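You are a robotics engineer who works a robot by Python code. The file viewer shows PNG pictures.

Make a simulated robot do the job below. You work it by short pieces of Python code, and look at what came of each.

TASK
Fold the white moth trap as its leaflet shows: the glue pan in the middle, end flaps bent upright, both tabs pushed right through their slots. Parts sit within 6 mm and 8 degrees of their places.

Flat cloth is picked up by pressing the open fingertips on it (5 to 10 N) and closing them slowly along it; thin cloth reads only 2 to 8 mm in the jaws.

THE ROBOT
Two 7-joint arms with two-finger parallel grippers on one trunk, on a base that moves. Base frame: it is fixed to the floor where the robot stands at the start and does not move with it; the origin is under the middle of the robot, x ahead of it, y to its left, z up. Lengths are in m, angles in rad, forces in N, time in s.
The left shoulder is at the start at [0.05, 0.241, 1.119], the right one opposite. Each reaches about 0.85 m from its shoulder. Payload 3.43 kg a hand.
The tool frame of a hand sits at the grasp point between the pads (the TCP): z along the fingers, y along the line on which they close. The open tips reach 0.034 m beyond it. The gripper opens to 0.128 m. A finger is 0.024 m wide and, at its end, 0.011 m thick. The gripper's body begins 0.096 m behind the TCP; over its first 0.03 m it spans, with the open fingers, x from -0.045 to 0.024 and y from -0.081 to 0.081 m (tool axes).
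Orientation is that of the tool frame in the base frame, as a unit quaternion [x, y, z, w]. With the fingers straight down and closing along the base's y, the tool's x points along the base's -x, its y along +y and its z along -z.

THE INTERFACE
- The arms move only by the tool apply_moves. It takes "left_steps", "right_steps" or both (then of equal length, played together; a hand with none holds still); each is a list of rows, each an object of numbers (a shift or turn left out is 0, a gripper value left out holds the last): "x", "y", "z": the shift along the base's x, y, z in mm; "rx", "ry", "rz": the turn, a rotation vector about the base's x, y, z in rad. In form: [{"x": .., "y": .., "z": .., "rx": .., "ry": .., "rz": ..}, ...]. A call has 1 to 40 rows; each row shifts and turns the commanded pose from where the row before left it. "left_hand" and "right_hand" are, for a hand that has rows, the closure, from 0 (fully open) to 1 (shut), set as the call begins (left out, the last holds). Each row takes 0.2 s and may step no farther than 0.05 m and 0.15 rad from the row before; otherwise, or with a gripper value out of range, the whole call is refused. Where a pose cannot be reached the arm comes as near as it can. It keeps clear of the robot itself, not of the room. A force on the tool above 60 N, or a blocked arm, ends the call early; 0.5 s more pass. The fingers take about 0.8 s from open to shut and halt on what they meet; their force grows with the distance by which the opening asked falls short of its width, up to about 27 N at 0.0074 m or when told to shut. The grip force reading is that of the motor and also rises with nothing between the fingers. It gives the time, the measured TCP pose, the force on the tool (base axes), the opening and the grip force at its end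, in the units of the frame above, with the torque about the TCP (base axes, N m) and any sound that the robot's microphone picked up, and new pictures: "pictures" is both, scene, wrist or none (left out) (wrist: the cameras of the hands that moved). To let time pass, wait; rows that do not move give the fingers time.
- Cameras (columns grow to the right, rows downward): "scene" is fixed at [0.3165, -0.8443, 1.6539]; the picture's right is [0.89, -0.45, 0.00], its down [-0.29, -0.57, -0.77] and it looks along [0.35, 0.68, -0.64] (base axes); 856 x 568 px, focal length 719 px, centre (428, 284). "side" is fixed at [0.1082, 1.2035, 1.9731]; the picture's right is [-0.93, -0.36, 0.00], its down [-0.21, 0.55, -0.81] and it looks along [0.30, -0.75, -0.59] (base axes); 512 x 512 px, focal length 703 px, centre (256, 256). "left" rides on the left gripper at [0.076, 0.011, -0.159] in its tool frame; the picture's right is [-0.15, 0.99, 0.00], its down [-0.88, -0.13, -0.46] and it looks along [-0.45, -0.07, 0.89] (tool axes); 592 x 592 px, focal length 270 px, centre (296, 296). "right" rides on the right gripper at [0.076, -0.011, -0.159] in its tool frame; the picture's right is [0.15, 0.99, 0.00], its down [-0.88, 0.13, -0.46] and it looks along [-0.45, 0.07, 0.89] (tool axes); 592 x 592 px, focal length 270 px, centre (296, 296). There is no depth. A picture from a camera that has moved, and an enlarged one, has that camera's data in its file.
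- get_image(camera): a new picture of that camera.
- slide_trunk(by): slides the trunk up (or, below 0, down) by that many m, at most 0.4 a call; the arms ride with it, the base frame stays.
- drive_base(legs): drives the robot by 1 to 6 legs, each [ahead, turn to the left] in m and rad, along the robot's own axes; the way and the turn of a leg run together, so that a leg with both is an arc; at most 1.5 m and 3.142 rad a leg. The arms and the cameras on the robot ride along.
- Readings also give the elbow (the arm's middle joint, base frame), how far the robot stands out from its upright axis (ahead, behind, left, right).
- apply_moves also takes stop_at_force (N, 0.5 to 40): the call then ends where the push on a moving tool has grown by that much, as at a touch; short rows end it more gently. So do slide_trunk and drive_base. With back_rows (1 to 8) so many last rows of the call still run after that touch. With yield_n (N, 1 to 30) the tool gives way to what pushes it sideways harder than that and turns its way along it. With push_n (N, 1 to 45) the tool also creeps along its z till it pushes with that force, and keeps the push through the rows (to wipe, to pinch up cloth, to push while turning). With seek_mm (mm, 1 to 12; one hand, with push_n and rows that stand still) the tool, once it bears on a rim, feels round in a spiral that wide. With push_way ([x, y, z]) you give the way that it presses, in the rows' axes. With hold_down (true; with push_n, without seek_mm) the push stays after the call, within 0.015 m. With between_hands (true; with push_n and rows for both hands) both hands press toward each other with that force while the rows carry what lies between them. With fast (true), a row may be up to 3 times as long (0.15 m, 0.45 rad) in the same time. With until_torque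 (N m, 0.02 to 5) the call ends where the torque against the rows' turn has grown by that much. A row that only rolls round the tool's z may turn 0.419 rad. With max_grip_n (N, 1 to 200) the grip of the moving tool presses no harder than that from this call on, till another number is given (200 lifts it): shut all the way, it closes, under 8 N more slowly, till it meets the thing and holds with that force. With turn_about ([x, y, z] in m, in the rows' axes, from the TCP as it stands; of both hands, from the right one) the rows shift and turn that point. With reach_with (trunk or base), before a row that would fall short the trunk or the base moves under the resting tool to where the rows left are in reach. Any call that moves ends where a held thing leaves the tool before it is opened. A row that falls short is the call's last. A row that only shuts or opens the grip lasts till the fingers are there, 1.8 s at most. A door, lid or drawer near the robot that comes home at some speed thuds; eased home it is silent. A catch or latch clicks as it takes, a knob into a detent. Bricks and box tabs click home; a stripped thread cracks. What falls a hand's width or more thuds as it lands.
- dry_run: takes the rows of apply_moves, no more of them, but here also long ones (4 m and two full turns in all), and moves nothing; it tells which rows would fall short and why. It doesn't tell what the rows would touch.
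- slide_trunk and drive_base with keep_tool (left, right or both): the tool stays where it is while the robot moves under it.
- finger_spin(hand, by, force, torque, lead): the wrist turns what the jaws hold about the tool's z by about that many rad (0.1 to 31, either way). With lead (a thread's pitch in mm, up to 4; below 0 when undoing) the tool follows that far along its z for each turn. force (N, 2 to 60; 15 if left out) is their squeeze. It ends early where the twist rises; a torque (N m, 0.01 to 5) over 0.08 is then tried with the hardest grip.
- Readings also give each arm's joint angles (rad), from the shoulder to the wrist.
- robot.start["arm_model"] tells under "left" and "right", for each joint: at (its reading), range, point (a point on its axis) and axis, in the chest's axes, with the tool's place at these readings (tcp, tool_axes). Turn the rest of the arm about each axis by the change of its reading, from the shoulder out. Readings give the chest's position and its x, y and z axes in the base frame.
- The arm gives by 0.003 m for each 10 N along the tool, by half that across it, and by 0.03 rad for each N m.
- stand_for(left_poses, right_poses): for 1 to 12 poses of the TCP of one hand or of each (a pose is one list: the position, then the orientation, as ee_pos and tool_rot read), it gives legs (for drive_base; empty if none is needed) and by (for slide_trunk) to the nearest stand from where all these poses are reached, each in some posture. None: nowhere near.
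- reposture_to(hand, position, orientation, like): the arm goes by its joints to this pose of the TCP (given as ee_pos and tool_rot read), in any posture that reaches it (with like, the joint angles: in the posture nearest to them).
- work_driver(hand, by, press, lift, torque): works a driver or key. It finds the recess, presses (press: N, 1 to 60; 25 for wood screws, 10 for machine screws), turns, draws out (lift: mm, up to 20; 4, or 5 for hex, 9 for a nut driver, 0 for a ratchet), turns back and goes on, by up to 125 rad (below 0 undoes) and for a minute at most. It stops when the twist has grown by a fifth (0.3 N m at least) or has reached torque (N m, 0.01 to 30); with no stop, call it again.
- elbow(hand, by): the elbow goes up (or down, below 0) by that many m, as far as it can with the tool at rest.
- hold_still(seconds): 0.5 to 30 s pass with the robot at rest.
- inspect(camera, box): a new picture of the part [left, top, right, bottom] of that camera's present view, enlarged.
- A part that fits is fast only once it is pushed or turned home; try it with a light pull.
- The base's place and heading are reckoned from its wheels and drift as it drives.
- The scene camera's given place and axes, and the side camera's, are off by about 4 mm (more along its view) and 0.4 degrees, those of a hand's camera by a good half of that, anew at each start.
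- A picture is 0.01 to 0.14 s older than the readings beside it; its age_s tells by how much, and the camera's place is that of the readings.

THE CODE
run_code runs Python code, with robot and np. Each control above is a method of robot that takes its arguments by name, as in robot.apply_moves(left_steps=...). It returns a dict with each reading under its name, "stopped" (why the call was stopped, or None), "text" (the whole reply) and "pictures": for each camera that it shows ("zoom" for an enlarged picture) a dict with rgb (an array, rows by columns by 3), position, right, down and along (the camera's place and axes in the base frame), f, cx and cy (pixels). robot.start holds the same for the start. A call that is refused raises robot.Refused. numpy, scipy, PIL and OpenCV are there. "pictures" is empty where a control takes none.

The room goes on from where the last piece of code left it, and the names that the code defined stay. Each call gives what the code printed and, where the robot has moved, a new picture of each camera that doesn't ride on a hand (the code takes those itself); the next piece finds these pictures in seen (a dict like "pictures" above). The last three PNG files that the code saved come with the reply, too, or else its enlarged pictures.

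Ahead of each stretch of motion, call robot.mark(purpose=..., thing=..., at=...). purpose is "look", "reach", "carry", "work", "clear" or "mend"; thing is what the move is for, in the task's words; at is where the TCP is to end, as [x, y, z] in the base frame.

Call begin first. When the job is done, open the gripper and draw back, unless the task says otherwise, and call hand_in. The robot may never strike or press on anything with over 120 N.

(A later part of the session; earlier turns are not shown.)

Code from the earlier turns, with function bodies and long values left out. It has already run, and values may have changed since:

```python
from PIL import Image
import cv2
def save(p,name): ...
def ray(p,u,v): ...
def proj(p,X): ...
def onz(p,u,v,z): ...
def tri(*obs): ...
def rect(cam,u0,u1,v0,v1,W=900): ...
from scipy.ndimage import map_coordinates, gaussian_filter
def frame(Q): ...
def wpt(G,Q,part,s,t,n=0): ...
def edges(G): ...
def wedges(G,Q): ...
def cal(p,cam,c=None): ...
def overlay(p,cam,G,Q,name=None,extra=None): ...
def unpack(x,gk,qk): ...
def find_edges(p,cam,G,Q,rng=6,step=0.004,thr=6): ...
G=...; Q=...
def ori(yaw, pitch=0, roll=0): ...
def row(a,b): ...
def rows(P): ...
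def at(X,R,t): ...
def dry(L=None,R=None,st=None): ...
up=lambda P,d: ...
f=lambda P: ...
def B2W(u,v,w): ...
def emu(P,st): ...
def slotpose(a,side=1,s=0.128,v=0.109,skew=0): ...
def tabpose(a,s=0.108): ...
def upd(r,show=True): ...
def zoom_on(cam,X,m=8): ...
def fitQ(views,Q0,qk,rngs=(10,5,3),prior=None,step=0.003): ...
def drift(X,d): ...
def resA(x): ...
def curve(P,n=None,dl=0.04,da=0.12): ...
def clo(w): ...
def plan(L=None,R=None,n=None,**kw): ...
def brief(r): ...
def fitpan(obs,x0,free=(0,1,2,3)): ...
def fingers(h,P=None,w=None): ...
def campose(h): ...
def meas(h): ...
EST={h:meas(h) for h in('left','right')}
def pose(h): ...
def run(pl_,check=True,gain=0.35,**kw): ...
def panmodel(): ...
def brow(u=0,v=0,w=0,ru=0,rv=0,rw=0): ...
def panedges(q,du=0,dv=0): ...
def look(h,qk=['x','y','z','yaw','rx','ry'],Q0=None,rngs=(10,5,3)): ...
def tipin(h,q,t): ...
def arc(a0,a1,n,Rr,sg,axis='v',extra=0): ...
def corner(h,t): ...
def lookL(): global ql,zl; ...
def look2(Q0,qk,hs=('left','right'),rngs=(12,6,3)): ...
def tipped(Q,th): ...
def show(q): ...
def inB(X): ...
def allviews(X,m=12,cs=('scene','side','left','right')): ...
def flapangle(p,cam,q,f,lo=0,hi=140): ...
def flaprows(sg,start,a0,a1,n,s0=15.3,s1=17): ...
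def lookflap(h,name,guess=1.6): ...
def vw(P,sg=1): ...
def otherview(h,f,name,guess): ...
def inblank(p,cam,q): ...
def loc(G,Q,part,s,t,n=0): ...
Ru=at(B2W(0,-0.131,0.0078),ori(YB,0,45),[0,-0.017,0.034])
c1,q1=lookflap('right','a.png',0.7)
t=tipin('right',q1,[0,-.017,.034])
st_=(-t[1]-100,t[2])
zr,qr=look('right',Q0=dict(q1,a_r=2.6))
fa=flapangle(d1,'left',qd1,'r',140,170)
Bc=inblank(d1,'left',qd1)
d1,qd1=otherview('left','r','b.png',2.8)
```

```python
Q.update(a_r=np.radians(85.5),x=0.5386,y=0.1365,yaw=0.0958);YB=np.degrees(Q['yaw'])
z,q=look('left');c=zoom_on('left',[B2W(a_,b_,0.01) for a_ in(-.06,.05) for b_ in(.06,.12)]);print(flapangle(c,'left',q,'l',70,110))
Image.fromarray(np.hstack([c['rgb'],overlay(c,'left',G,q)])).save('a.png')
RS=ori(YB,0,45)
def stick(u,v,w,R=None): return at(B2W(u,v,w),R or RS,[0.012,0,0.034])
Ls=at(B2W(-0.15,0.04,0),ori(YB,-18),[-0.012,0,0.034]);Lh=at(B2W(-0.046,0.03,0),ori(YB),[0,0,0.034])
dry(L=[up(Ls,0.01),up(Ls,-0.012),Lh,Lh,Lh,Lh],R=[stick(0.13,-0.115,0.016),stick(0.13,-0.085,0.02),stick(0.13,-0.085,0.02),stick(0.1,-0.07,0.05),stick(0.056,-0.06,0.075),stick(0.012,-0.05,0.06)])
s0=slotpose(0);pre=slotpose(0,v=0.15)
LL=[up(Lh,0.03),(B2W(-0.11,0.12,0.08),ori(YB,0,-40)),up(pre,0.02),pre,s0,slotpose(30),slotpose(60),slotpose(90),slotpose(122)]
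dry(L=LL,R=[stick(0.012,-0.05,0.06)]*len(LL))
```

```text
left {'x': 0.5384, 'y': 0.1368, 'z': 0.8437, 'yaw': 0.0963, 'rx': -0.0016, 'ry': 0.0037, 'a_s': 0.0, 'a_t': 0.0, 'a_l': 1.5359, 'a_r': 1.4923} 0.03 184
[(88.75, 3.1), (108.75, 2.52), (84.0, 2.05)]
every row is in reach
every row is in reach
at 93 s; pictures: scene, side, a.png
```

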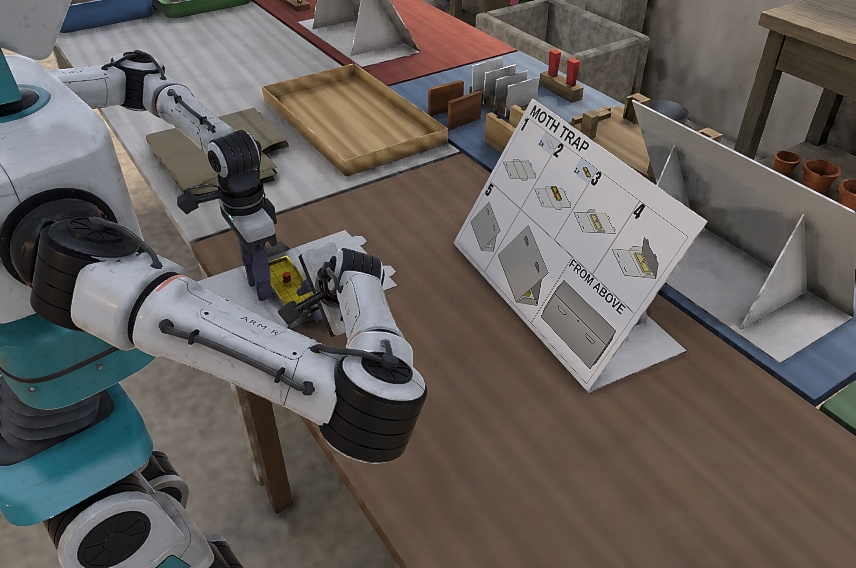

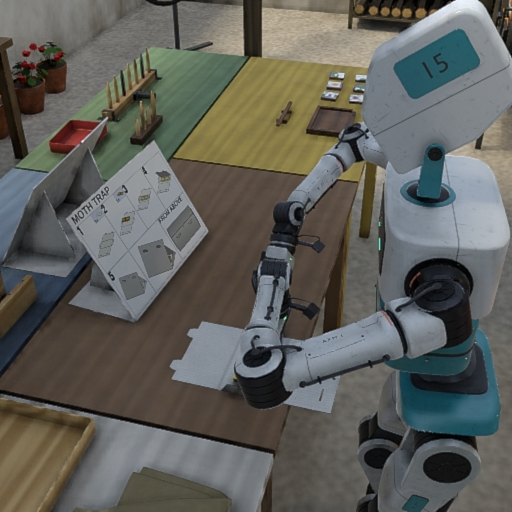

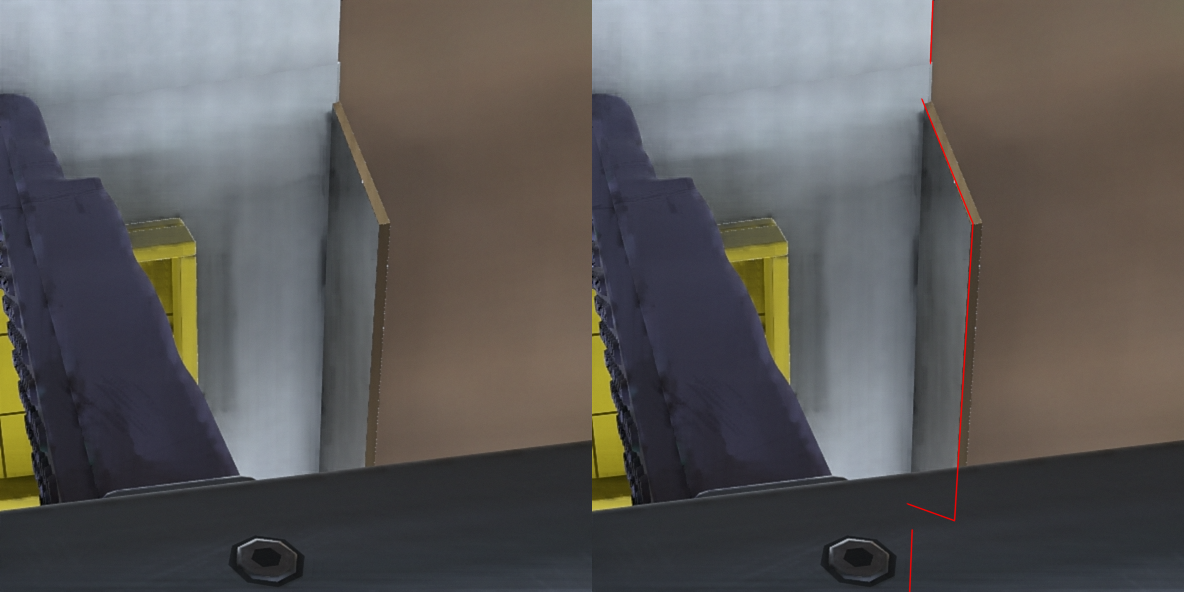

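```python
p,R=meas('left');EST['left']=(p+[0.0003,-0.0005,-0.004],R)
robot.mark(purpose='reach',thing='wall with the tabs',at=stick(0.13,-0.09,0.010)[0].tolist())
pL,RL=pose('left');pR,RR=pose('right')
r=run(plan(L=[(pL+[-0.003,0,0.016],RL),(pL*0.5+Ls[0]*0.5+[0,0,0.018],ori(YB,-9)),up(Ls,0.007)],
           R=[(pR+[0.008,-0.016,0.005],RR),stick(0.07,-0.124,0.028),stick(0.13,-0.126,0.024)],n=9))
zl,ql=look('left');zr,qr=look('right');tl=tipin('left',ql,[-0.012,0,.034]);tr=tipin('right',qr,[0.012,0,.034]);print(tl,tr)
assert 3<tl[2]<12 and tr[1]<-118
dw=(10.5-tr[2])/4
r=run({'left_steps':[brow(w=-tl[2]/3)]*3+[brow(w=-2.9,u=0.25)]*4,'right_steps':[brow()]*3+[brow(v=2,w=dw)]*4},check=False,right_hand=1)
zr,qt=look('right',['x','y','z','yaw','rx','ry','a_s'],dict(tipped(Q,10),a_s=-0.05),(12,8,5,3));print(show(qt))
print(tipin('right',qt,[0.012,0,.034]),tipin('right',Q,[0.012,0,.034]))
overlay(zr,'right',G,qt,'a.png',panedges(qt));
```

```text
stopped: None t 95.0
left [0.3854, 0.1646, 0.8823] F [0.6, 0.8, -0.3] T [0.0, -0.01, 0.01] w 0.0343 0.1
right [0.6968, 0.0004, 0.8894] F [0.8, 0.2, 0.1] T [0.03, 0.02, -0.01] w 0.0337 0.0
  left joints allow a turn about the tool's z of [4.363, -1.571]
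  right joints allow a turn about the tool's z of [6.283, -0.349]
  left meas-plan mm [ 0.8  1.7 -3.7] [-0.003  0.004  0.004]
  right meas-plan mm [ 2.3 -1.4 -0.8] [-0.001  0.003  0.001]
left {'x': 0.5387, 'y': 0.1362, 'z': 0.8419, 'yaw': 0.0966, 'rx': 0.0024, 'ry': 0.0016, 'a_s': 0.0, 'a_t': 0.0, 'a_l': 1.5359, 'a_r': 1.4923} 0.03 170
right {'x': 0.5389, 'y': 0.1378, 'z': 0.8428, 'yaw': 0.097, 'rx': 0.0037, 'ry': -0.0007, 'a_s': 0.0, 'a_t': 0.0, 'a_l': 1.5359, 'a_r': 1.4923} 0.01 143
[-149.2079   42.0275    3.7559] [ 131.4214 -129.0165   23.4679]
stopped: None t 96.9
left [0.3841, 0.1633, 0.8691] F [0.0, -0.2, 2.1] T [0.01, 0.03, 0.02] w 0.0343 0.0
right [0.6928, 0.0097, 0.8758] F [0.4, 0.0, -0.9] T [0.01, -0.01, -0.04] w 0.0001 21.3
  left joints allow a turn about the tool's z of [4.363, -1.571]
  right joints allow a turn about the tool's z of [6.283, -0.349]
  left meas-plan mm [-1.8  1.4  0.2] [-0.002  0.     0.003]
  right meas-plan mm [-1.8  0.6 -1.7] [-0.     0.002  0.001]
right {'x': 0.5351, 'y': 0.1367, 'z': 0.8605, 'yaw': 0.0971, 'rx': 0.0021, 'ry': -0.1616, 'a_s': -0.05, 'a_t': 0.0, 'a_l': 1.5359, 'a_r': 1.4923} 0.01 134
{'x': 0.5351, 'y': 0.1367, 'z': 0.8605, 'yaw': 5.6, 'rx': 0.1, 'ry': -9.3, 'a_s': -2.9, 'a_t': 0.0, 'a_l': 88.0, 'a_r': 85.5}
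[ 129.0555 -118.5886  -29.6163] [ 128.8785 -117.8635    9.1108]
at 97 s; pictures: scene, side, a.png
```

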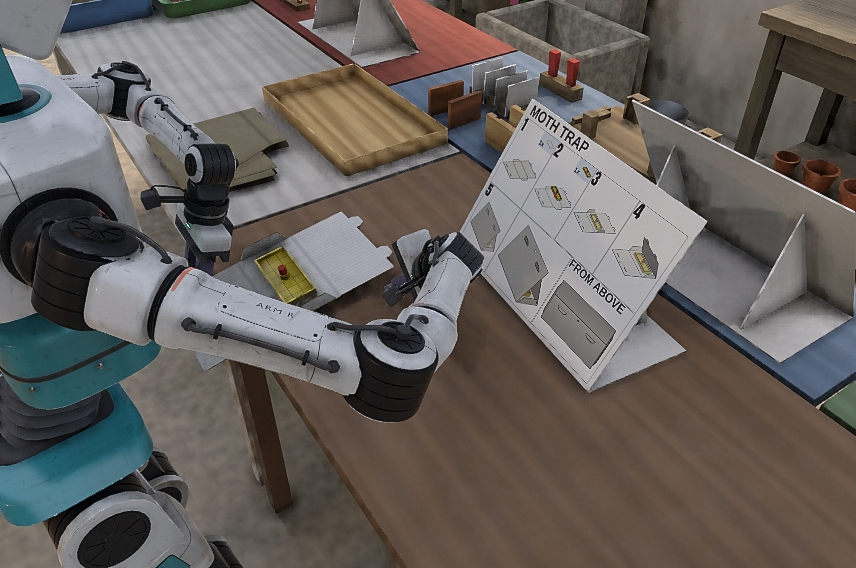

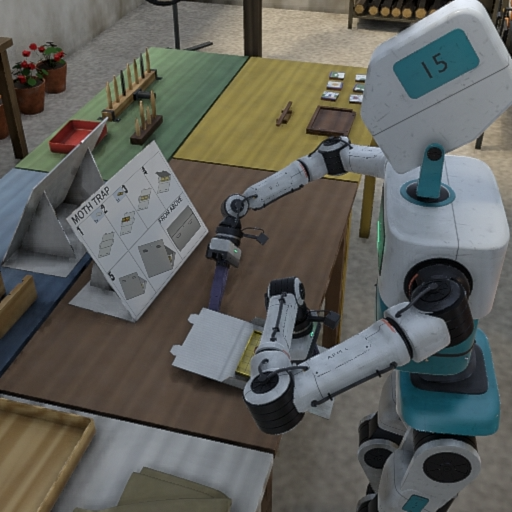

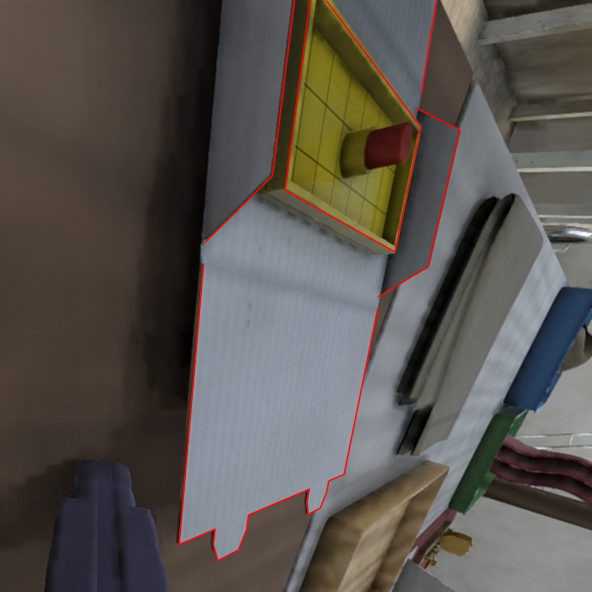

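```python
r=run({'right_steps':[brow(0,5,0.5),brow(0.5,8,0.5),brow(0.5,8),brow(0,4.5)]},check=False)
Lh=at(B2W(-0.048,0.025,0),ori(YB),[0,0,0.034])
robot.mark(purpose='reach',thing='middle panel of the moth trap',at=Lh[0].tolist())
p,R=pose('left')
P1=[(p+[0,0,0.003*i],R) for i in range(3)]
P2=curve([P1[-1],(p+[0.008,0,0.025],R),up(Lh,0.018)],n=8)
r=run({'left_steps':rows(P1+P2[1:])})
zr,qt=look('right',['x','y','z','yaw','rx','ry','a_s','a_t'],dict(tipped(Q,8),a_s=-0.03),(12,8,5,3));print(show(qt))
print(tipin('right',qt,[0.012,0,.034]),tipin('right',Q,[0.012,0,.034]),tipin('left',qt,[-0.012,0,.034]),tipin('left',Q,[0,0,.034]))
overlay(zr,'right',G,qt,'a.png',panedges(qt));
```

```text
stopped: None t 98.0
left [0.384, 0.1633, 0.8691] F [1.5, 0.0, 1.3] T [0.01, 0.01, -0.04] w 0.0343 0.0
right [0.6914, 0.0344, 0.8781] F [0.7, 0.2, 0.0] T [0.0, -0.02, 0.04] w 0.0001 21.2
  right joints allow a turn about the tool's z of [6.283, -0.349]
  right meas-plan mm [-0.8  0.  -0.4] [-0.     0.002  0.003]
stopped: None t 100.3
left [0.4901, 0.1568, 0.8928] F [0.3, 0.5, -0.8] T [0.02, 0.04, 0.0] w 0.0343 0.1
right [0.6915, 0.0343, 0.8781] F [-0.6, -0.6, -0.5] T [0.03, 0.0, 0.0] w 0.0001 21.6
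  left joints allow a turn about the tool's z of [4.363, -1.745]
  left meas-plan mm [ 1.1  0.3 -1.7] [ 0.002 -0.002  0.   ]
right {'x': 0.5372, 'y': 0.1378, 'z': 0.8567, 'yaw': 0.0972, 'rx': 0.0031, 'ry': -0.1441, 'a_s': -0.03, 'a_t': 0.0043, 'a_l': 1.5359, 'a_r': 1.4923} 0.03 132
{'x': 0.5372, 'y': 0.1378, 'z': 0.8567, 'yaw': 5.6, 'rx': 0.2, 'ry': -8.3, 'a_s': -1.7, 'a_t': 0.2, 'a_l': 88.0, 'a_r': 85.5}
[129.662  -94.6361 -21.7472] [130.3671 -92.9564  10.8276] [-32.8251  23.8815   7.0387] [-46.7816  25.2467  16.3195]
at 100 s; pictures: scene, side, a.png
```

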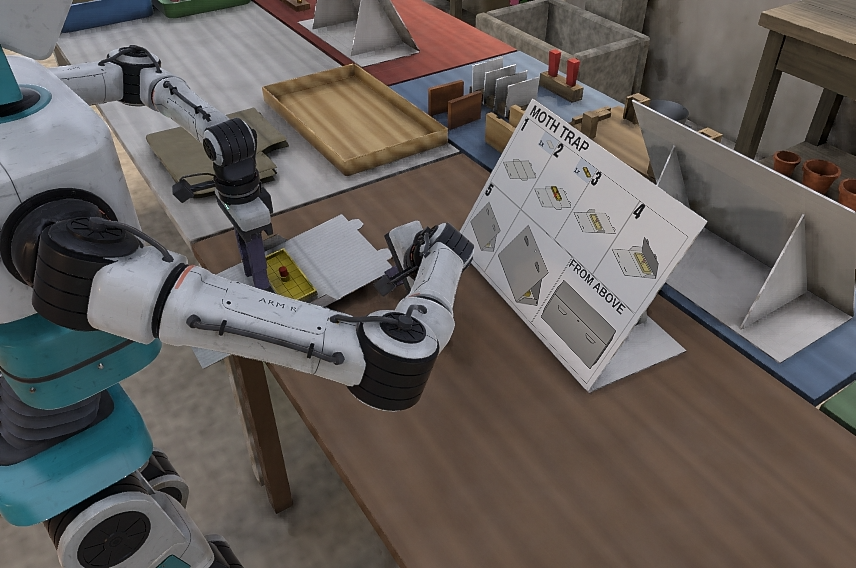

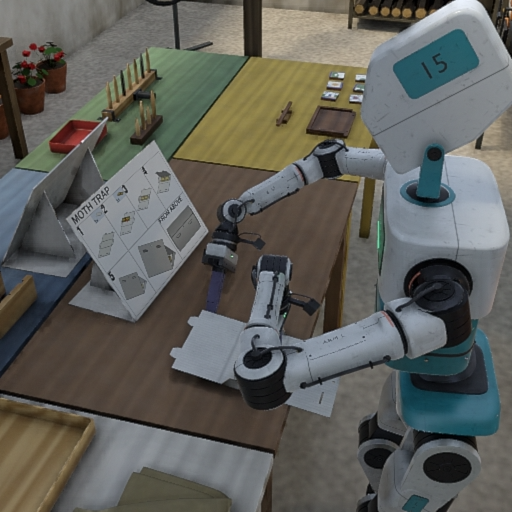

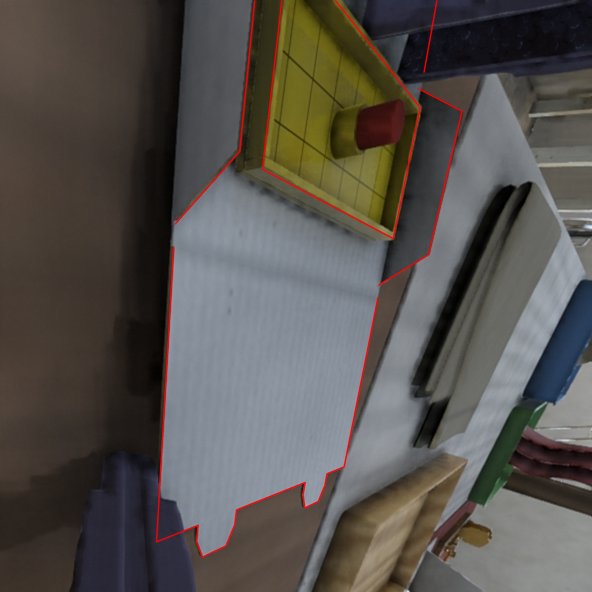

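```python
robot.mark(purpose='work',thing='wall with the tabs',at=stick(0.0145,-0.06,0.066)[0].tolist())
r=run({'left_steps':[brow(-0.5,0,-4),brow(0,0,-3.5),brow(w=-2.5),brow(w=-2.5),brow(w=-2),brow(w=-1.5)],'right_steps':[brow(v=0.5)]*4+[brow()]*2},check=False)
r=run({'left_steps':[brow()]*4},check=False,push_n=16,hold_down=True)
zl,ql=look('left');print(tipin('left',ql,[-0.012,0,.034]))
zr,qt=look('right',['x','y','z','yaw','rx','ry','a_t'],dict(Q,a_t=0.42),(14,8,5,3));print(show(qt))
print(tipin('right',qt,[0.012,0,.034]))
overlay(zr,'right',G,qt,'a.png',panedges(qt));
```

```text
stopped: None t 101.7
left [0.4887, 0.1572, 0.8784] F [-0.1, 0.9, 5.5] T [-0.01, -0.05, 0.03] w 0.034 0.0
right [0.6923, 0.0372, 0.8769] F [-0.3, 0.3, -0.8] T [-0.02, 0.0, 0.0] w 0.0001 20.9
  left joints allow a turn about the tool's z of [4.363, -1.745]
  right joints allow a turn about the tool's z of [6.283, -0.349]
  left meas-plan mm [0.  0.8 0.8] [ 0.001 -0.003  0.   ]
  right meas-plan mm [ 0.1  1.2 -0.4] [-0.    -0.     0.001]
stopped: None t 102.7
left [0.4891, 0.1574, 0.8777] F [-2.1, 2.1, 16.6] T [0.06, -0.13, 0.05] w 0.034 0.1
right [0.6915, 0.0364, 0.8778] F [0.1, -0.4, -1.8] T [-0.02, -0.02, -0.01] w 0.0001 21.5
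  left_mean force [-0.89, 0.82, 11.57]
  left_still pressing with 16
  right_mean force [-0.39, -0.34, -1.68]
  left joints allow a turn about the tool's z of [4.363, -1.745]
  left meas-plan mm [-0.1  0.3 -1.1] [ 0.001 -0.01   0.   ]
left {'x': 0.5372, 'y': 0.14, 'z': 0.842, 'yaw': 0.111, 'rx': -0.0037, 'ry': 0.0017, 'a_s': 0.0, 'a_t': 0.0, 'a_l': 1.5359, 'a_r': 1.4923} 0.01 186
[-34.2843  22.5949   1.4328]
right {'x': 0.5372, 'y': 0.1402, 'z': 0.8552, 'yaw': 0.1094, 'rx': -0.0012, 'ry': 0.1067, 'a_s': 0.0, 'a_t': 0.4338, 'a_l': 1.5359, 'a_r': 1.4923} 0.01 128
{'x': 0.5372, 'y': 0.1402, 'z': 0.8552, 'yaw': 6.3, 'rx': -0.1, 'ry': 6.1, 'a_s': 0.0, 'a_t': 24.9, 'a_l': 88.0, 'a_r': 85.5}
[128.6719 -96.0961  12.0675]
at 103 s; pictures: scene, side, a.png
```

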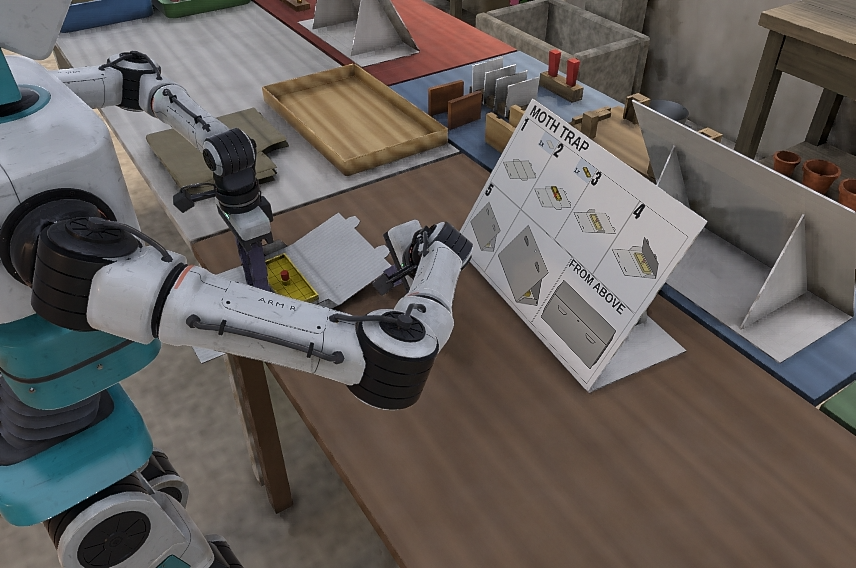

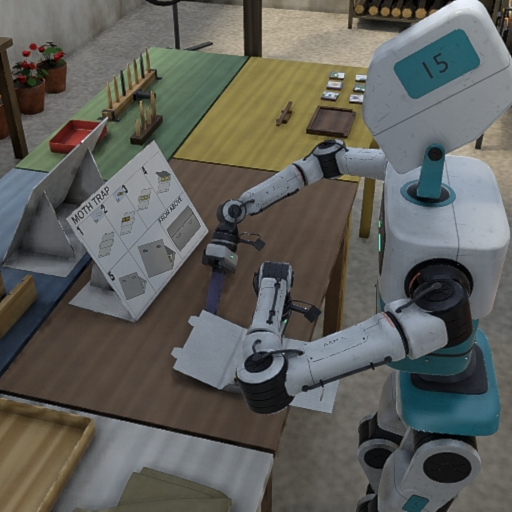

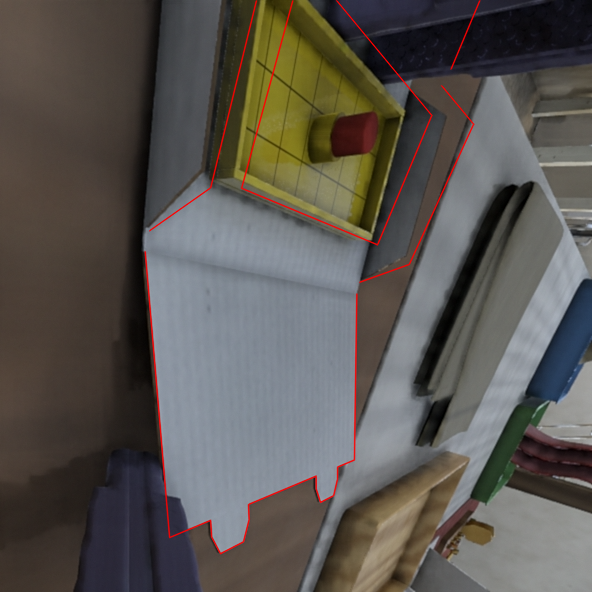

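```python
Q.update(x=0.5370,y=0.1400,yaw=0.1102,z=0.8425);YB=np.degrees(Q['yaw']);C=B2W(0,0,0)
t0=tipin('right',Q,[0.012,0,.034]);print(t0,inB(pose('right')[0]+pose('right')[1].apply([0.012,0,.034])))
RS=pose('right')[1]
W_=[(120,-93,32),(98.6,-91,57),(66,-90,71.5),(43.8,-84,75.5),(29,-72,73),(16,-62,67.5)]
r=run(plan(R=[stick(*(np.array(w)/1000)) for w in W_],n=15))
Q['a_t']=np.radians(122)
zl,ql=look('left')
X=[B2W(a_,b_,c_) for a_ in(-.07,.07) for b_ in(-.11,.11) for c_ in(0,.12)]
V=allviews(X,10,('scene','side','right'))
Image.fromarray(np.hstack([cv2.resize(overlay(p,c,G,Q),(int(p['rgb'].shape[1]*560/p['rgb'].shape[0]),560)) for p,c in V[:2]])).save('a.png');overlay(*V[2],G,Q,'b.png');
```

```text
[129.3857 -95.9912  11.1135] [130.6785 -95.9299  11.1088]
stopped: None t 106.2
left [0.4887, 0.1571, 0.8745] F [-0.1, 3.3, 17.0] T [0.0, 0.1, 0.04] w 0.034 0.1
right [0.5742, 0.0579, 0.9357] F [1.0, -0.6, -0.9] T [-0.01, -0.07, 0.0] w 0.0001 21.2
  left_still pressing with 16
  right joints allow a turn about the tool's z of [5.061, -0.873]
  right meas-plan mm [ 0.5 -0.7  1.8] [-0.    -0.     0.001]
left {'x': 0.5389, 'y': 0.1409, 'z': 0.8422, 'yaw': 0.119, 'rx': -0.0007, 'ry': 0.0011, 'a_s': 0.0, 'a_t': 2.1293, 'a_l': 1.5359, 'a_r': 1.4923} 0.02 186
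at 106 s; pictures: scene, side, a.png, b.png
```

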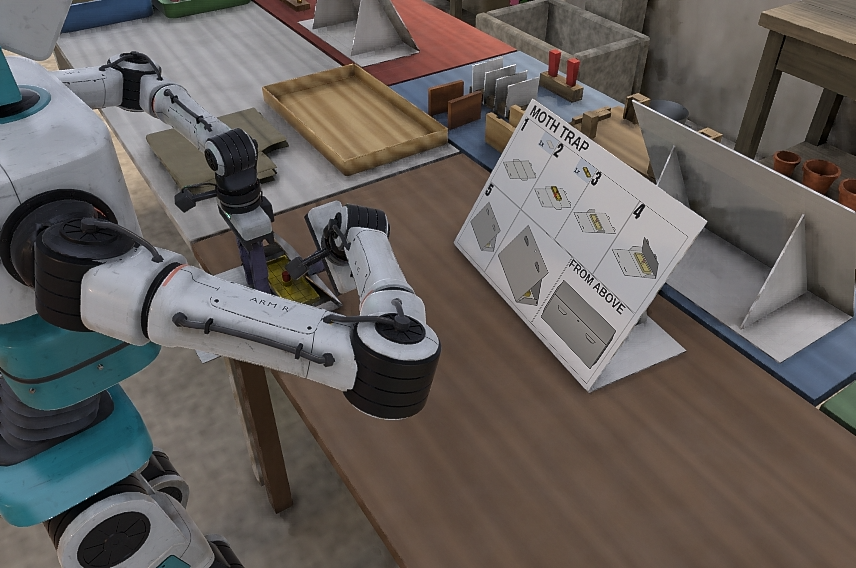

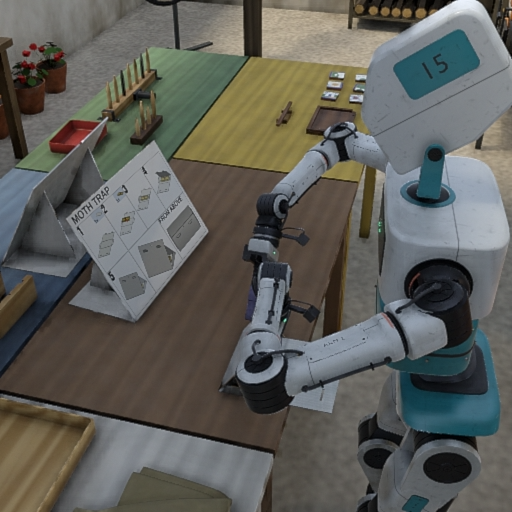

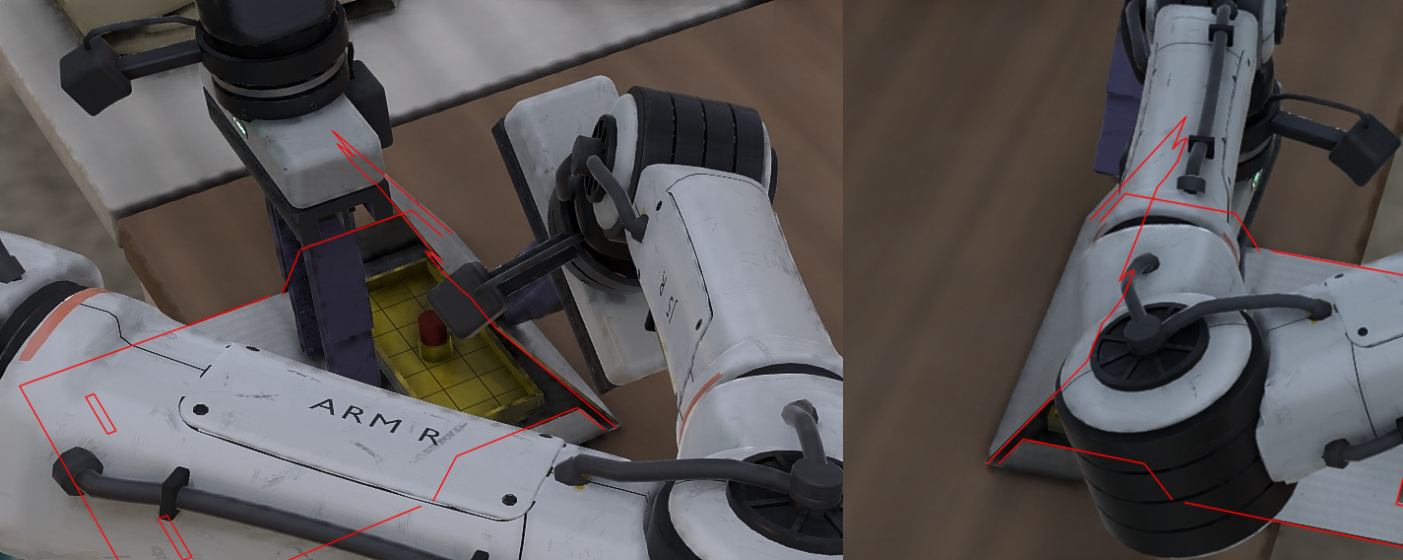

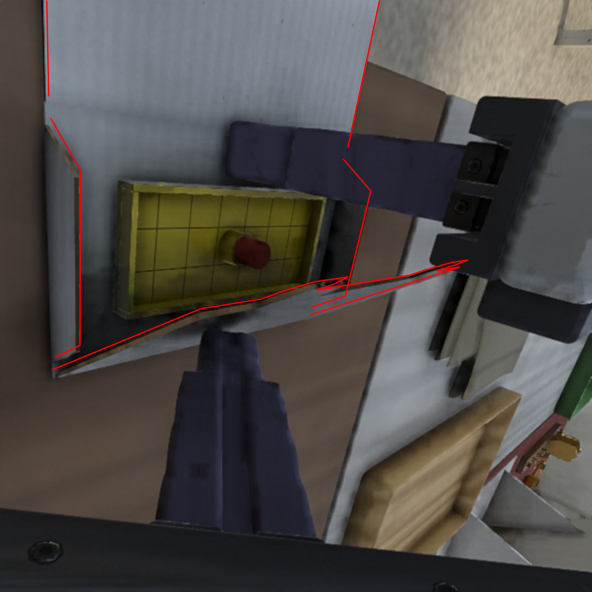

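```python
Q.update(x=0.5387,y=0.1409,yaw=0.1182);YB=np.degrees(Q['yaw']);C=B2W(0,0,0)
p,R=meas('left');EST['left']=(p+[0,0,-0.006],R)
SG=0.128;VG=0.113
s0=slotpose(0,s=SG,v=VG);pre=slotpose(0,s=SG,v=0.148)
robot.mark(purpose='reach',thing='wall with the slots',at=s0[0].tolist())
pL,RL=pose('left')
PL=curve([(pL,RL),(pL+[-0.008,0,0.024],RL),(B2W(-0.105,0.085,0.075),ori(YB,0,-32)),(B2W(-0.17,0.145,0.05),ori(YB,0,-68)),pre],da=0.125)
rl=rows(PL);rr=[brow(w=-1.4)]*3+[brow()]*(len(rl)-3)
box=np.array([[x,y,z] for x in(-.045,.024) for y in(-.081,.081) for z in(-.096,-.14)]+[[x,y,.034] for x in(-.012,.012) for y in(-.03,.03)])
for P in PL[::2]:
    b_=np.array([inB(x) for x in P[1].apply(box)+P[0]]);over=b_[b_[:,0]>-113];print(np.round(inB(P[0])),'low over table',np.round(over[:,2].min()) if len(over) else None,'tips',np.round(b_[8:,1].min()),np.round(b_[8:,2].min()))
print(robot.dry_run(left_steps=rl,right_steps=rr)['text'])
```

```text
[-47.  22.  27.] low over table -7.0 tips -8.0 -7.0
[-59.  24.  54.] low over table 19.0 tips -7.0 19.0
[-80.  47.  69.] low over table 28.0 tips 9.0 28.0
[-100.   79.   75.] low over table 31.0 tips 37.0 31.0
[-126.  107.   72.] low over table 88.0 tips 62.0 27.0
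[-153.  133.   62.] low over table 48.0 tips 88.0 18.0
[-171.  145.   48.] low over table None tips 103.0 8.0
[-181.  148.   18.] low over table None tips 110.0 -15.0
[-183.  148.   -1.] low over table None tips 114.0 -31.0
every row is in reach
at 106 s; pictures: scene, side
```

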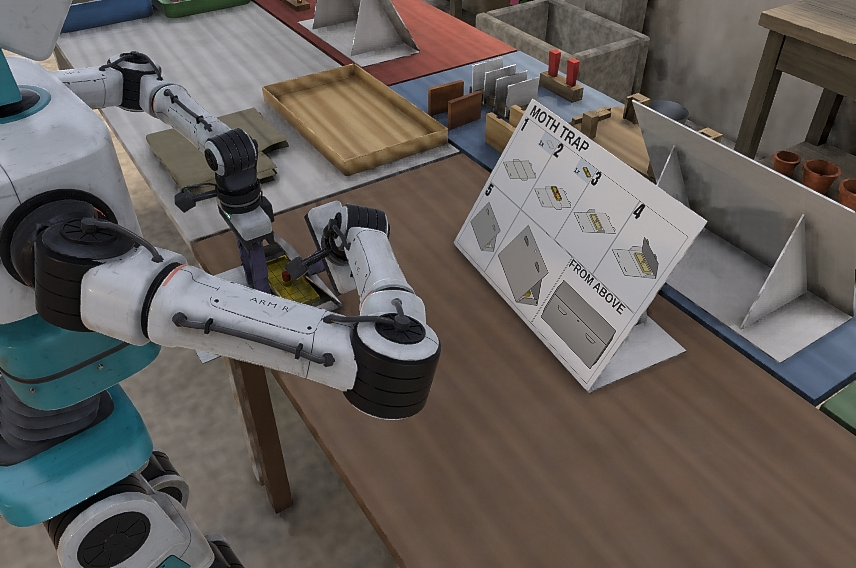

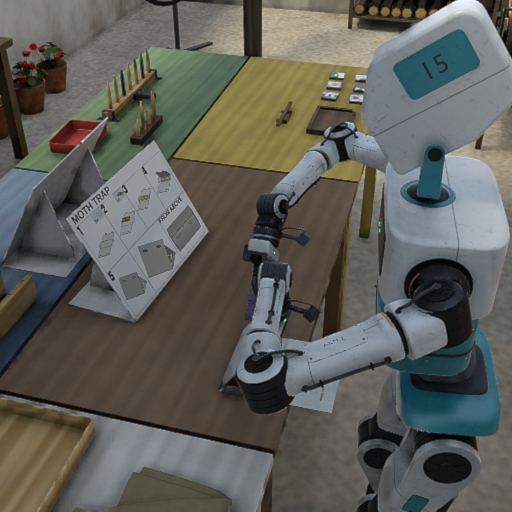

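```python
pre=slotpose(0,s=SG,v=0.152)
PL=curve([(pL,RL),(pL+[-0.008,0,0.024],RL),(B2W(-0.105,0.085,0.075),ori(YB,0,-32)),(B2W(-0.17,0.149,0.05),ori(YB,0,-68)),pre],da=0.125)
rl=rows(PL)
r=run({'left_steps':rl[:4],'right_steps':[brow(w=-1.4)]*3+[brow()]})
zl,ql=look('left',['x','y','z','yaw','a_s'],rngs=(14,8,5,3))
assert np.hypot(ql['x']-Q['x'],ql['y']-Q['y'])<0.006 and abs(ql['yaw']-Q['yaw'])<0.025 and abs(ql['z']-Q['z'])<0.006
r=run({'left_steps':rl[4:]});print(r['left_elbow'],r['left_joint angles'])
X=[B2W(a_,b_,c_) for a_ in(-.2,.07) for b_ in(-.11,.11) for c_ in(0,.12)]
def strip(V,q=None,H=560,extra=None):
    return np.hstack([cv2.resize(overlay(p,c,G,q,None,extra) if q else p['rgb'],(int(p['rgb'].shape[1]*H/p['rgb'].shape[0]),H)) for p,c in V])
V=allviews(X,10)
Image.fromarray(strip(V[:2],ql)).save('a.png');Image.fromarray(strip(V[2:],ql,592)).save('b.png')
```

```text
stopped: None t 107.5
left [0.4521, 0.1759, 0.9117] F [0.1, 0.4, 0.2] T [0.0, 0.02, -0.02] w 0.0343 0.1
right [0.5751, 0.057, 0.9298] F [0.9, 0.9, 2.4] T [0.09, 0.03, -0.02] w 0.0001 21.3
  left joints allow a turn about the tool's z of [4.363, -1.745]
  right joints allow a turn about the tool's z of [5.061, -0.873]
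  left meas-plan mm [-1.4 -1.9  1.4] [-0.004 -0.003 -0.006]
  right meas-plan mm [ 0.5 -0.7  0.1] [ 0.002 -0.     0.   ]
left {'x': 0.5379, 'y': 0.1389, 'z': 0.8443, 'yaw': 0.1167, 'rx': 0.0, 'ry': 0.0, 'a_s': 0.0012, 'a_t': 2.1293, 'a_l': 1.5359, 'a_r': 1.4923} 0.01 208
stopped: None t 110.4
left [0.3379, 0.2698, 0.8431] F [-0.6, 0.8, 0.1] T [0.02, 0.01, 0.01] w 0.0343 0.0
right [0.5757, 0.0561, 0.9309] F [0.7, -0.1, 2.0] T [-0.01, 0.01, 0.0] w 0.0001 20.6
  left joints allow a turn about the tool's z of [2.618, -3.84]
  left meas-plan mm [-1.1  0.   1.1] [-0.004 -0.008 -0.007]
[0.1245, 0.5417, 1.0729] [0.187, 1.148, -1.129, 1.531, 2.852, -1.314, -0.892]
at 110 s; pictures: scene, side, a.png, b.png
```

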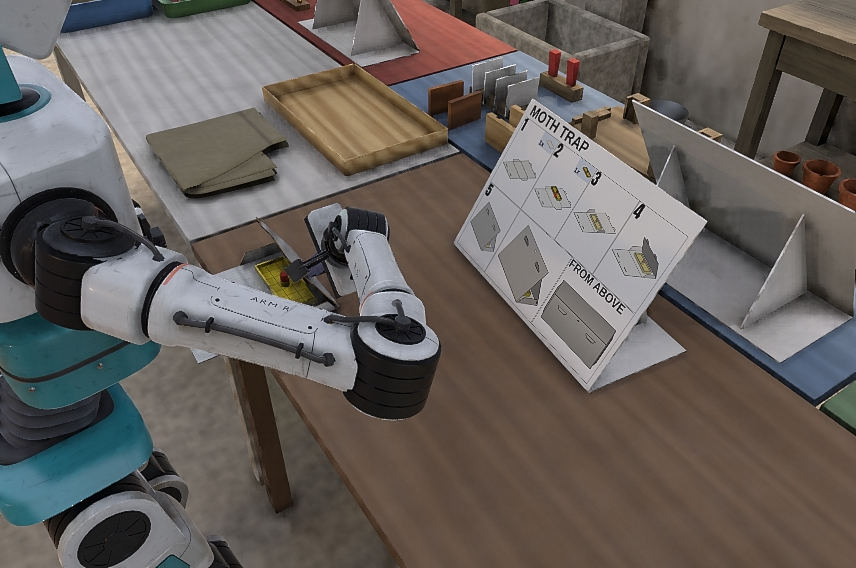

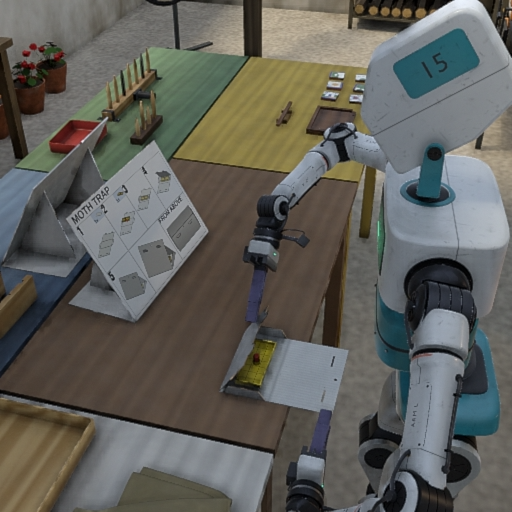

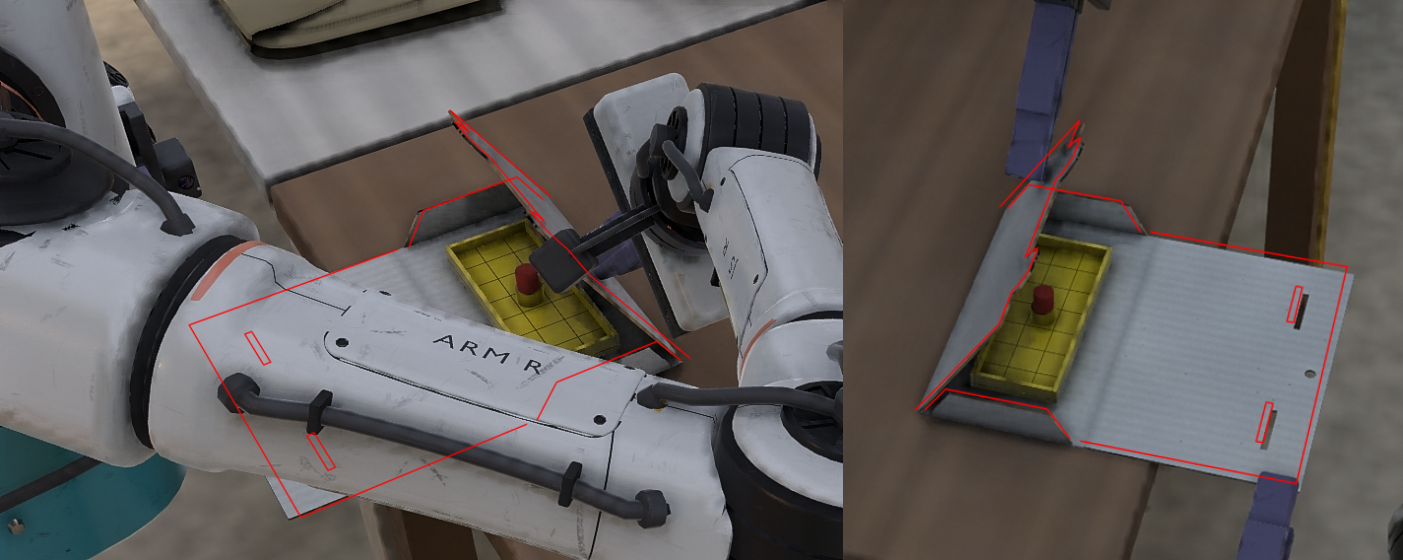

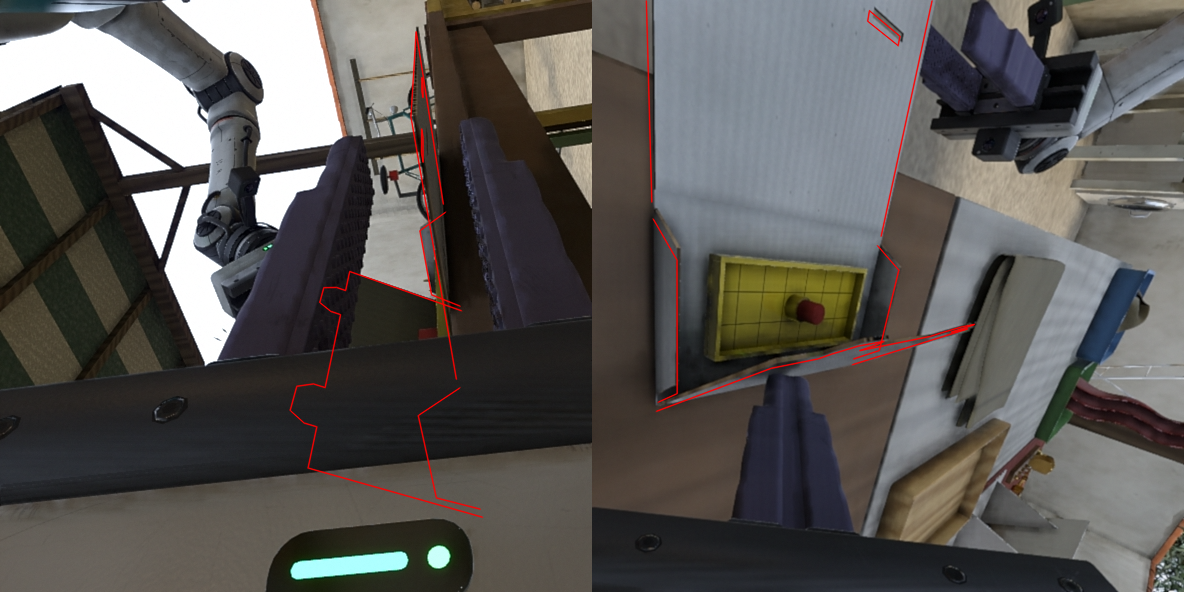

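```python
_fe=find_edges
PARTS='s'
def find_edges(p,cam,G,Q,**kw):
    o=_fe(p,cam,G,Q,**kw)
    if len(o)==0:return o
    EE=edges(G);return o[[EE[int(i)][0] in PARTS for i in o[:,0]]]
for v in(V[1:2],V[3:4]):
    q,o,e=fitQ(v,dict(Q,x=Q['x']-0.003,yaw=0.105),['x','y','yaw'],(10,6,3));print(show(q),q['yaw'],e,len(o[0]))
q,o,e=fitQ([V[0],V[1],V[3]],q,['x','y','z','yaw','a_s'],(6,3));print(show(q),q['yaw'],e)
def wallangle(V,q,f,lo,hi,step=0.2):
    A=np.arange(lo,hi,step);tot=[]
    EE=[e for e in edges(G) if e[0]==f]
    for p,cam in V:
        g=gaussian_filter(p['rgb'].astype(float),(0.8,0.8,0));gm=np.sqrt((np.gradient(g,axis=0)**2+np.gradient(g,axis=1)**2).sum(2))**0.5;pc=cal(p,cam);s_=[]
        for a in A:
            qq=dict(q,**{'a_'+f:np.radians(a)});Rq,pq=frame(qq);P=[]
            for e in EE:
                for n in(0,-0.002):
                    a0,a1=loc(G,qq,f,*e[1],n),loc(G,qq,f,*e[2],n);P.append(a0+(a1-a0)*np.linspace(0,1,max(4,int(np.linalg.norm(a1-a0)/0.002)))[:,None])
            P=proj(pc,np.concatenate(P)@Rq.T+pq)-0.5;s_.append(map_coordinates(gm,[P[:,1],P[:,0]],order=1).mean())
        tot.append(s_);print(cam,f,round(A[np.argmax(s_)],1),end='; ')
    print();return np.radians(A[np.argmax(np.sum(tot,0))])
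q['a_t']=wallangle([V[0],V[1],V[3]],q,'t',115,130)
print(tipin('left',q,[0,0,.034]),frame(q)[0].T@meas('left')[1].as_matrix())
Image.fromarray(strip([V[1],V[3]],q,592,panedges(q))).save('a.png')
```

```text
{'x': 0.5334, 'y': 0.1398, 'z': 0.8425, 'yaw': 5.9, 'rx': 0.0, 'ry': 0.0, 'a_s': 0.0, 'a_t': 122.0, 'a_l': 88.0, 'a_r': 85.5} 0.10224519954460976 0.005051450293462983 199
{'x': 0.5319, 'y': 0.139, 'z': 0.8425, 'yaw': 4.6, 'rx': 0.0, 'ry': 0.0, 'a_s': 0.0, 'a_t': 122.0, 'a_l': 88.0, 'a_r': 85.5} 0.0800507725659697 0.5233965391597566 92
{'x': 0.5333, 'y': 0.1403, 'z': 0.843, 'yaw': 5.8, 'rx': 0.0, 'ry': 0.0, 'a_s': 0.2, 'a_t': 122.0, 'a_l': 88.0, 'a_r': 85.5} 0.10071562071982955 0.16623262746536688
scene t 121.4; side t 121.4; right t 120.6; 
[-181.4883  114.3063    0.27  ] [[-0.9999  0.0096  0.011 ]
 [-0.0111 -0.0061 -0.9999]
 [-0.0096 -0.9999  0.0062]]
at 110 s; pictures: a.png
```

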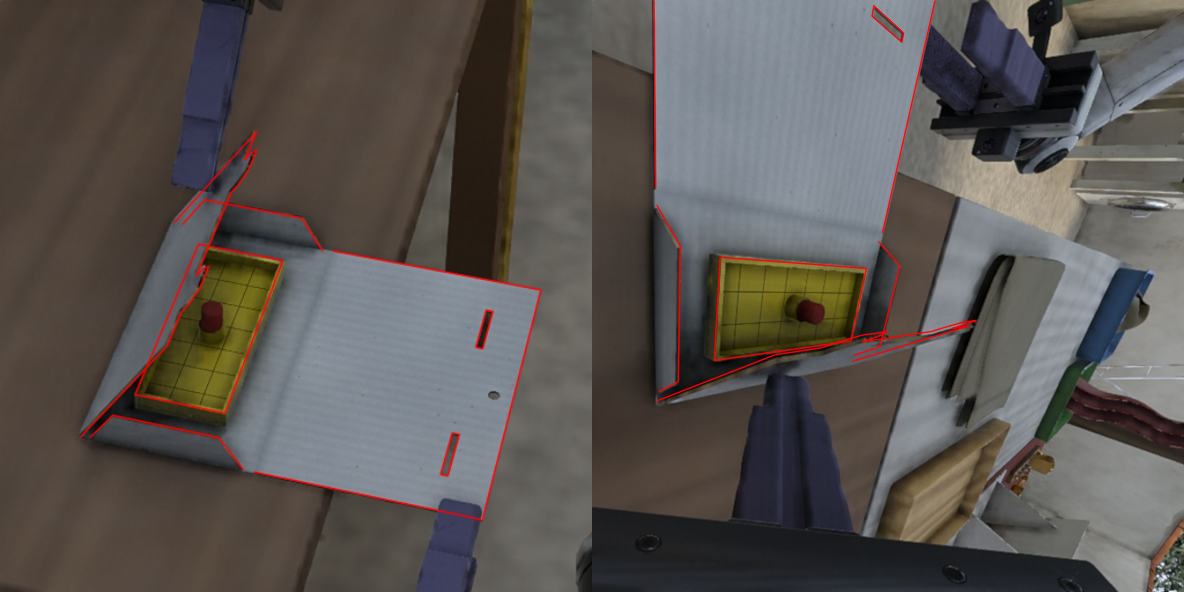

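```python
Q.update(x=0.5330,y=0.1399,yaw=0.101,z=0.8427,a_t=np.radians(121.4));YB=np.degrees(Q['yaw']);C=B2W(0,0,0)
EST['left']=(0.5*(EST['left'][0]+meas('left')[0]),meas('left')[1])
s0=slotpose(0,s=SG,v=VG)
robot.mark(purpose='reach',thing='wall with the slots',at=s0[0].tolist())
r=run(plan(L=[s0],n=4))
r=run({'left_steps':[brow()]},check=False,left_hand=1)
def state(qk=['x','y','yaw'],cs=('side',),q0=None,rngs=(10,6,3)):
    global V
    X=wedges(G,q0 or Q);V=allviews(X,12);d_=dict((c,(p,c)) for p,c in V)
    q,o,e=fitQ([d_[c] for c in cs],q0 or Q,qk,rngs);print(show(q),round(q['yaw'],4),round(e,2),[len(k) for k in o]);return q
q=state();q['a_t']=wallangle([V[0],V[1],V[3]],q,'t',112,128)
print(tipin('left',q,[0,0,.034]),frame(q)[0].T@meas('left')[1].as_matrix())
Image.fromarray(strip([V[1],V[3]],q,592,panedges(q))).save('a.png')
```

```text
stopped: None t 111.6
left [0.3417, 0.2352, 0.84] F [-0.1, 0.9, 0.6] T [0.01, 0.02, -0.03] w 0.0343 0.1
right [0.5757, 0.0562, 0.9308] F [-0.1, -0.4, 1.8] T [-0.01, 0.0, -0.01] w 0.0001 20.6
  left joints allow a turn about the tool's z of [2.618, -3.84]
  left meas-plan mm [ 1.3  1.3 -1.3] [0.005 0.007 0.002]
stopped: None t 112.6
left [0.3415, 0.2351, 0.8402] F [-0.3, -0.6, 1.3] T [-0.07, 0.0, 0.02] w 0.0017 26.9
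right [0.5755, 0.0561, 0.9306] F [0.8, 0.0, 0.8] T [0.03, 0.03, -0.04] w 0.0001 21.3
  left_mean force [-0.12, -0.27, 0.42]
  right_mean force [0.37, 0.08, 1.22]
  left joints allow a turn about the tool's z of [2.618, -3.84]
  left meas-plan mm [ 0.3  1.3 -1.1] [0.002 0.005 0.001]
{'x': 0.5329, 'y': 0.14, 'z': 0.8427, 'yaw': 5.7, 'rx': 0.0, 'ry': 0.0, 'a_s': 0.0, 'a_t': 121.4, 'a_l': 88.0, 'a_r': 85.5} 0.0991 0.01 [191]
scene t 121.2; side t 121.2; right t 120.4; 
[-181.9872   80.225    -2.6821] [[-1.     -0.0069  0.0041]
 [-0.0042  0.0046 -1.    ]
 [ 0.0068 -1.     -0.0046]]
at 113 s; pictures: scene, side, a.png
```

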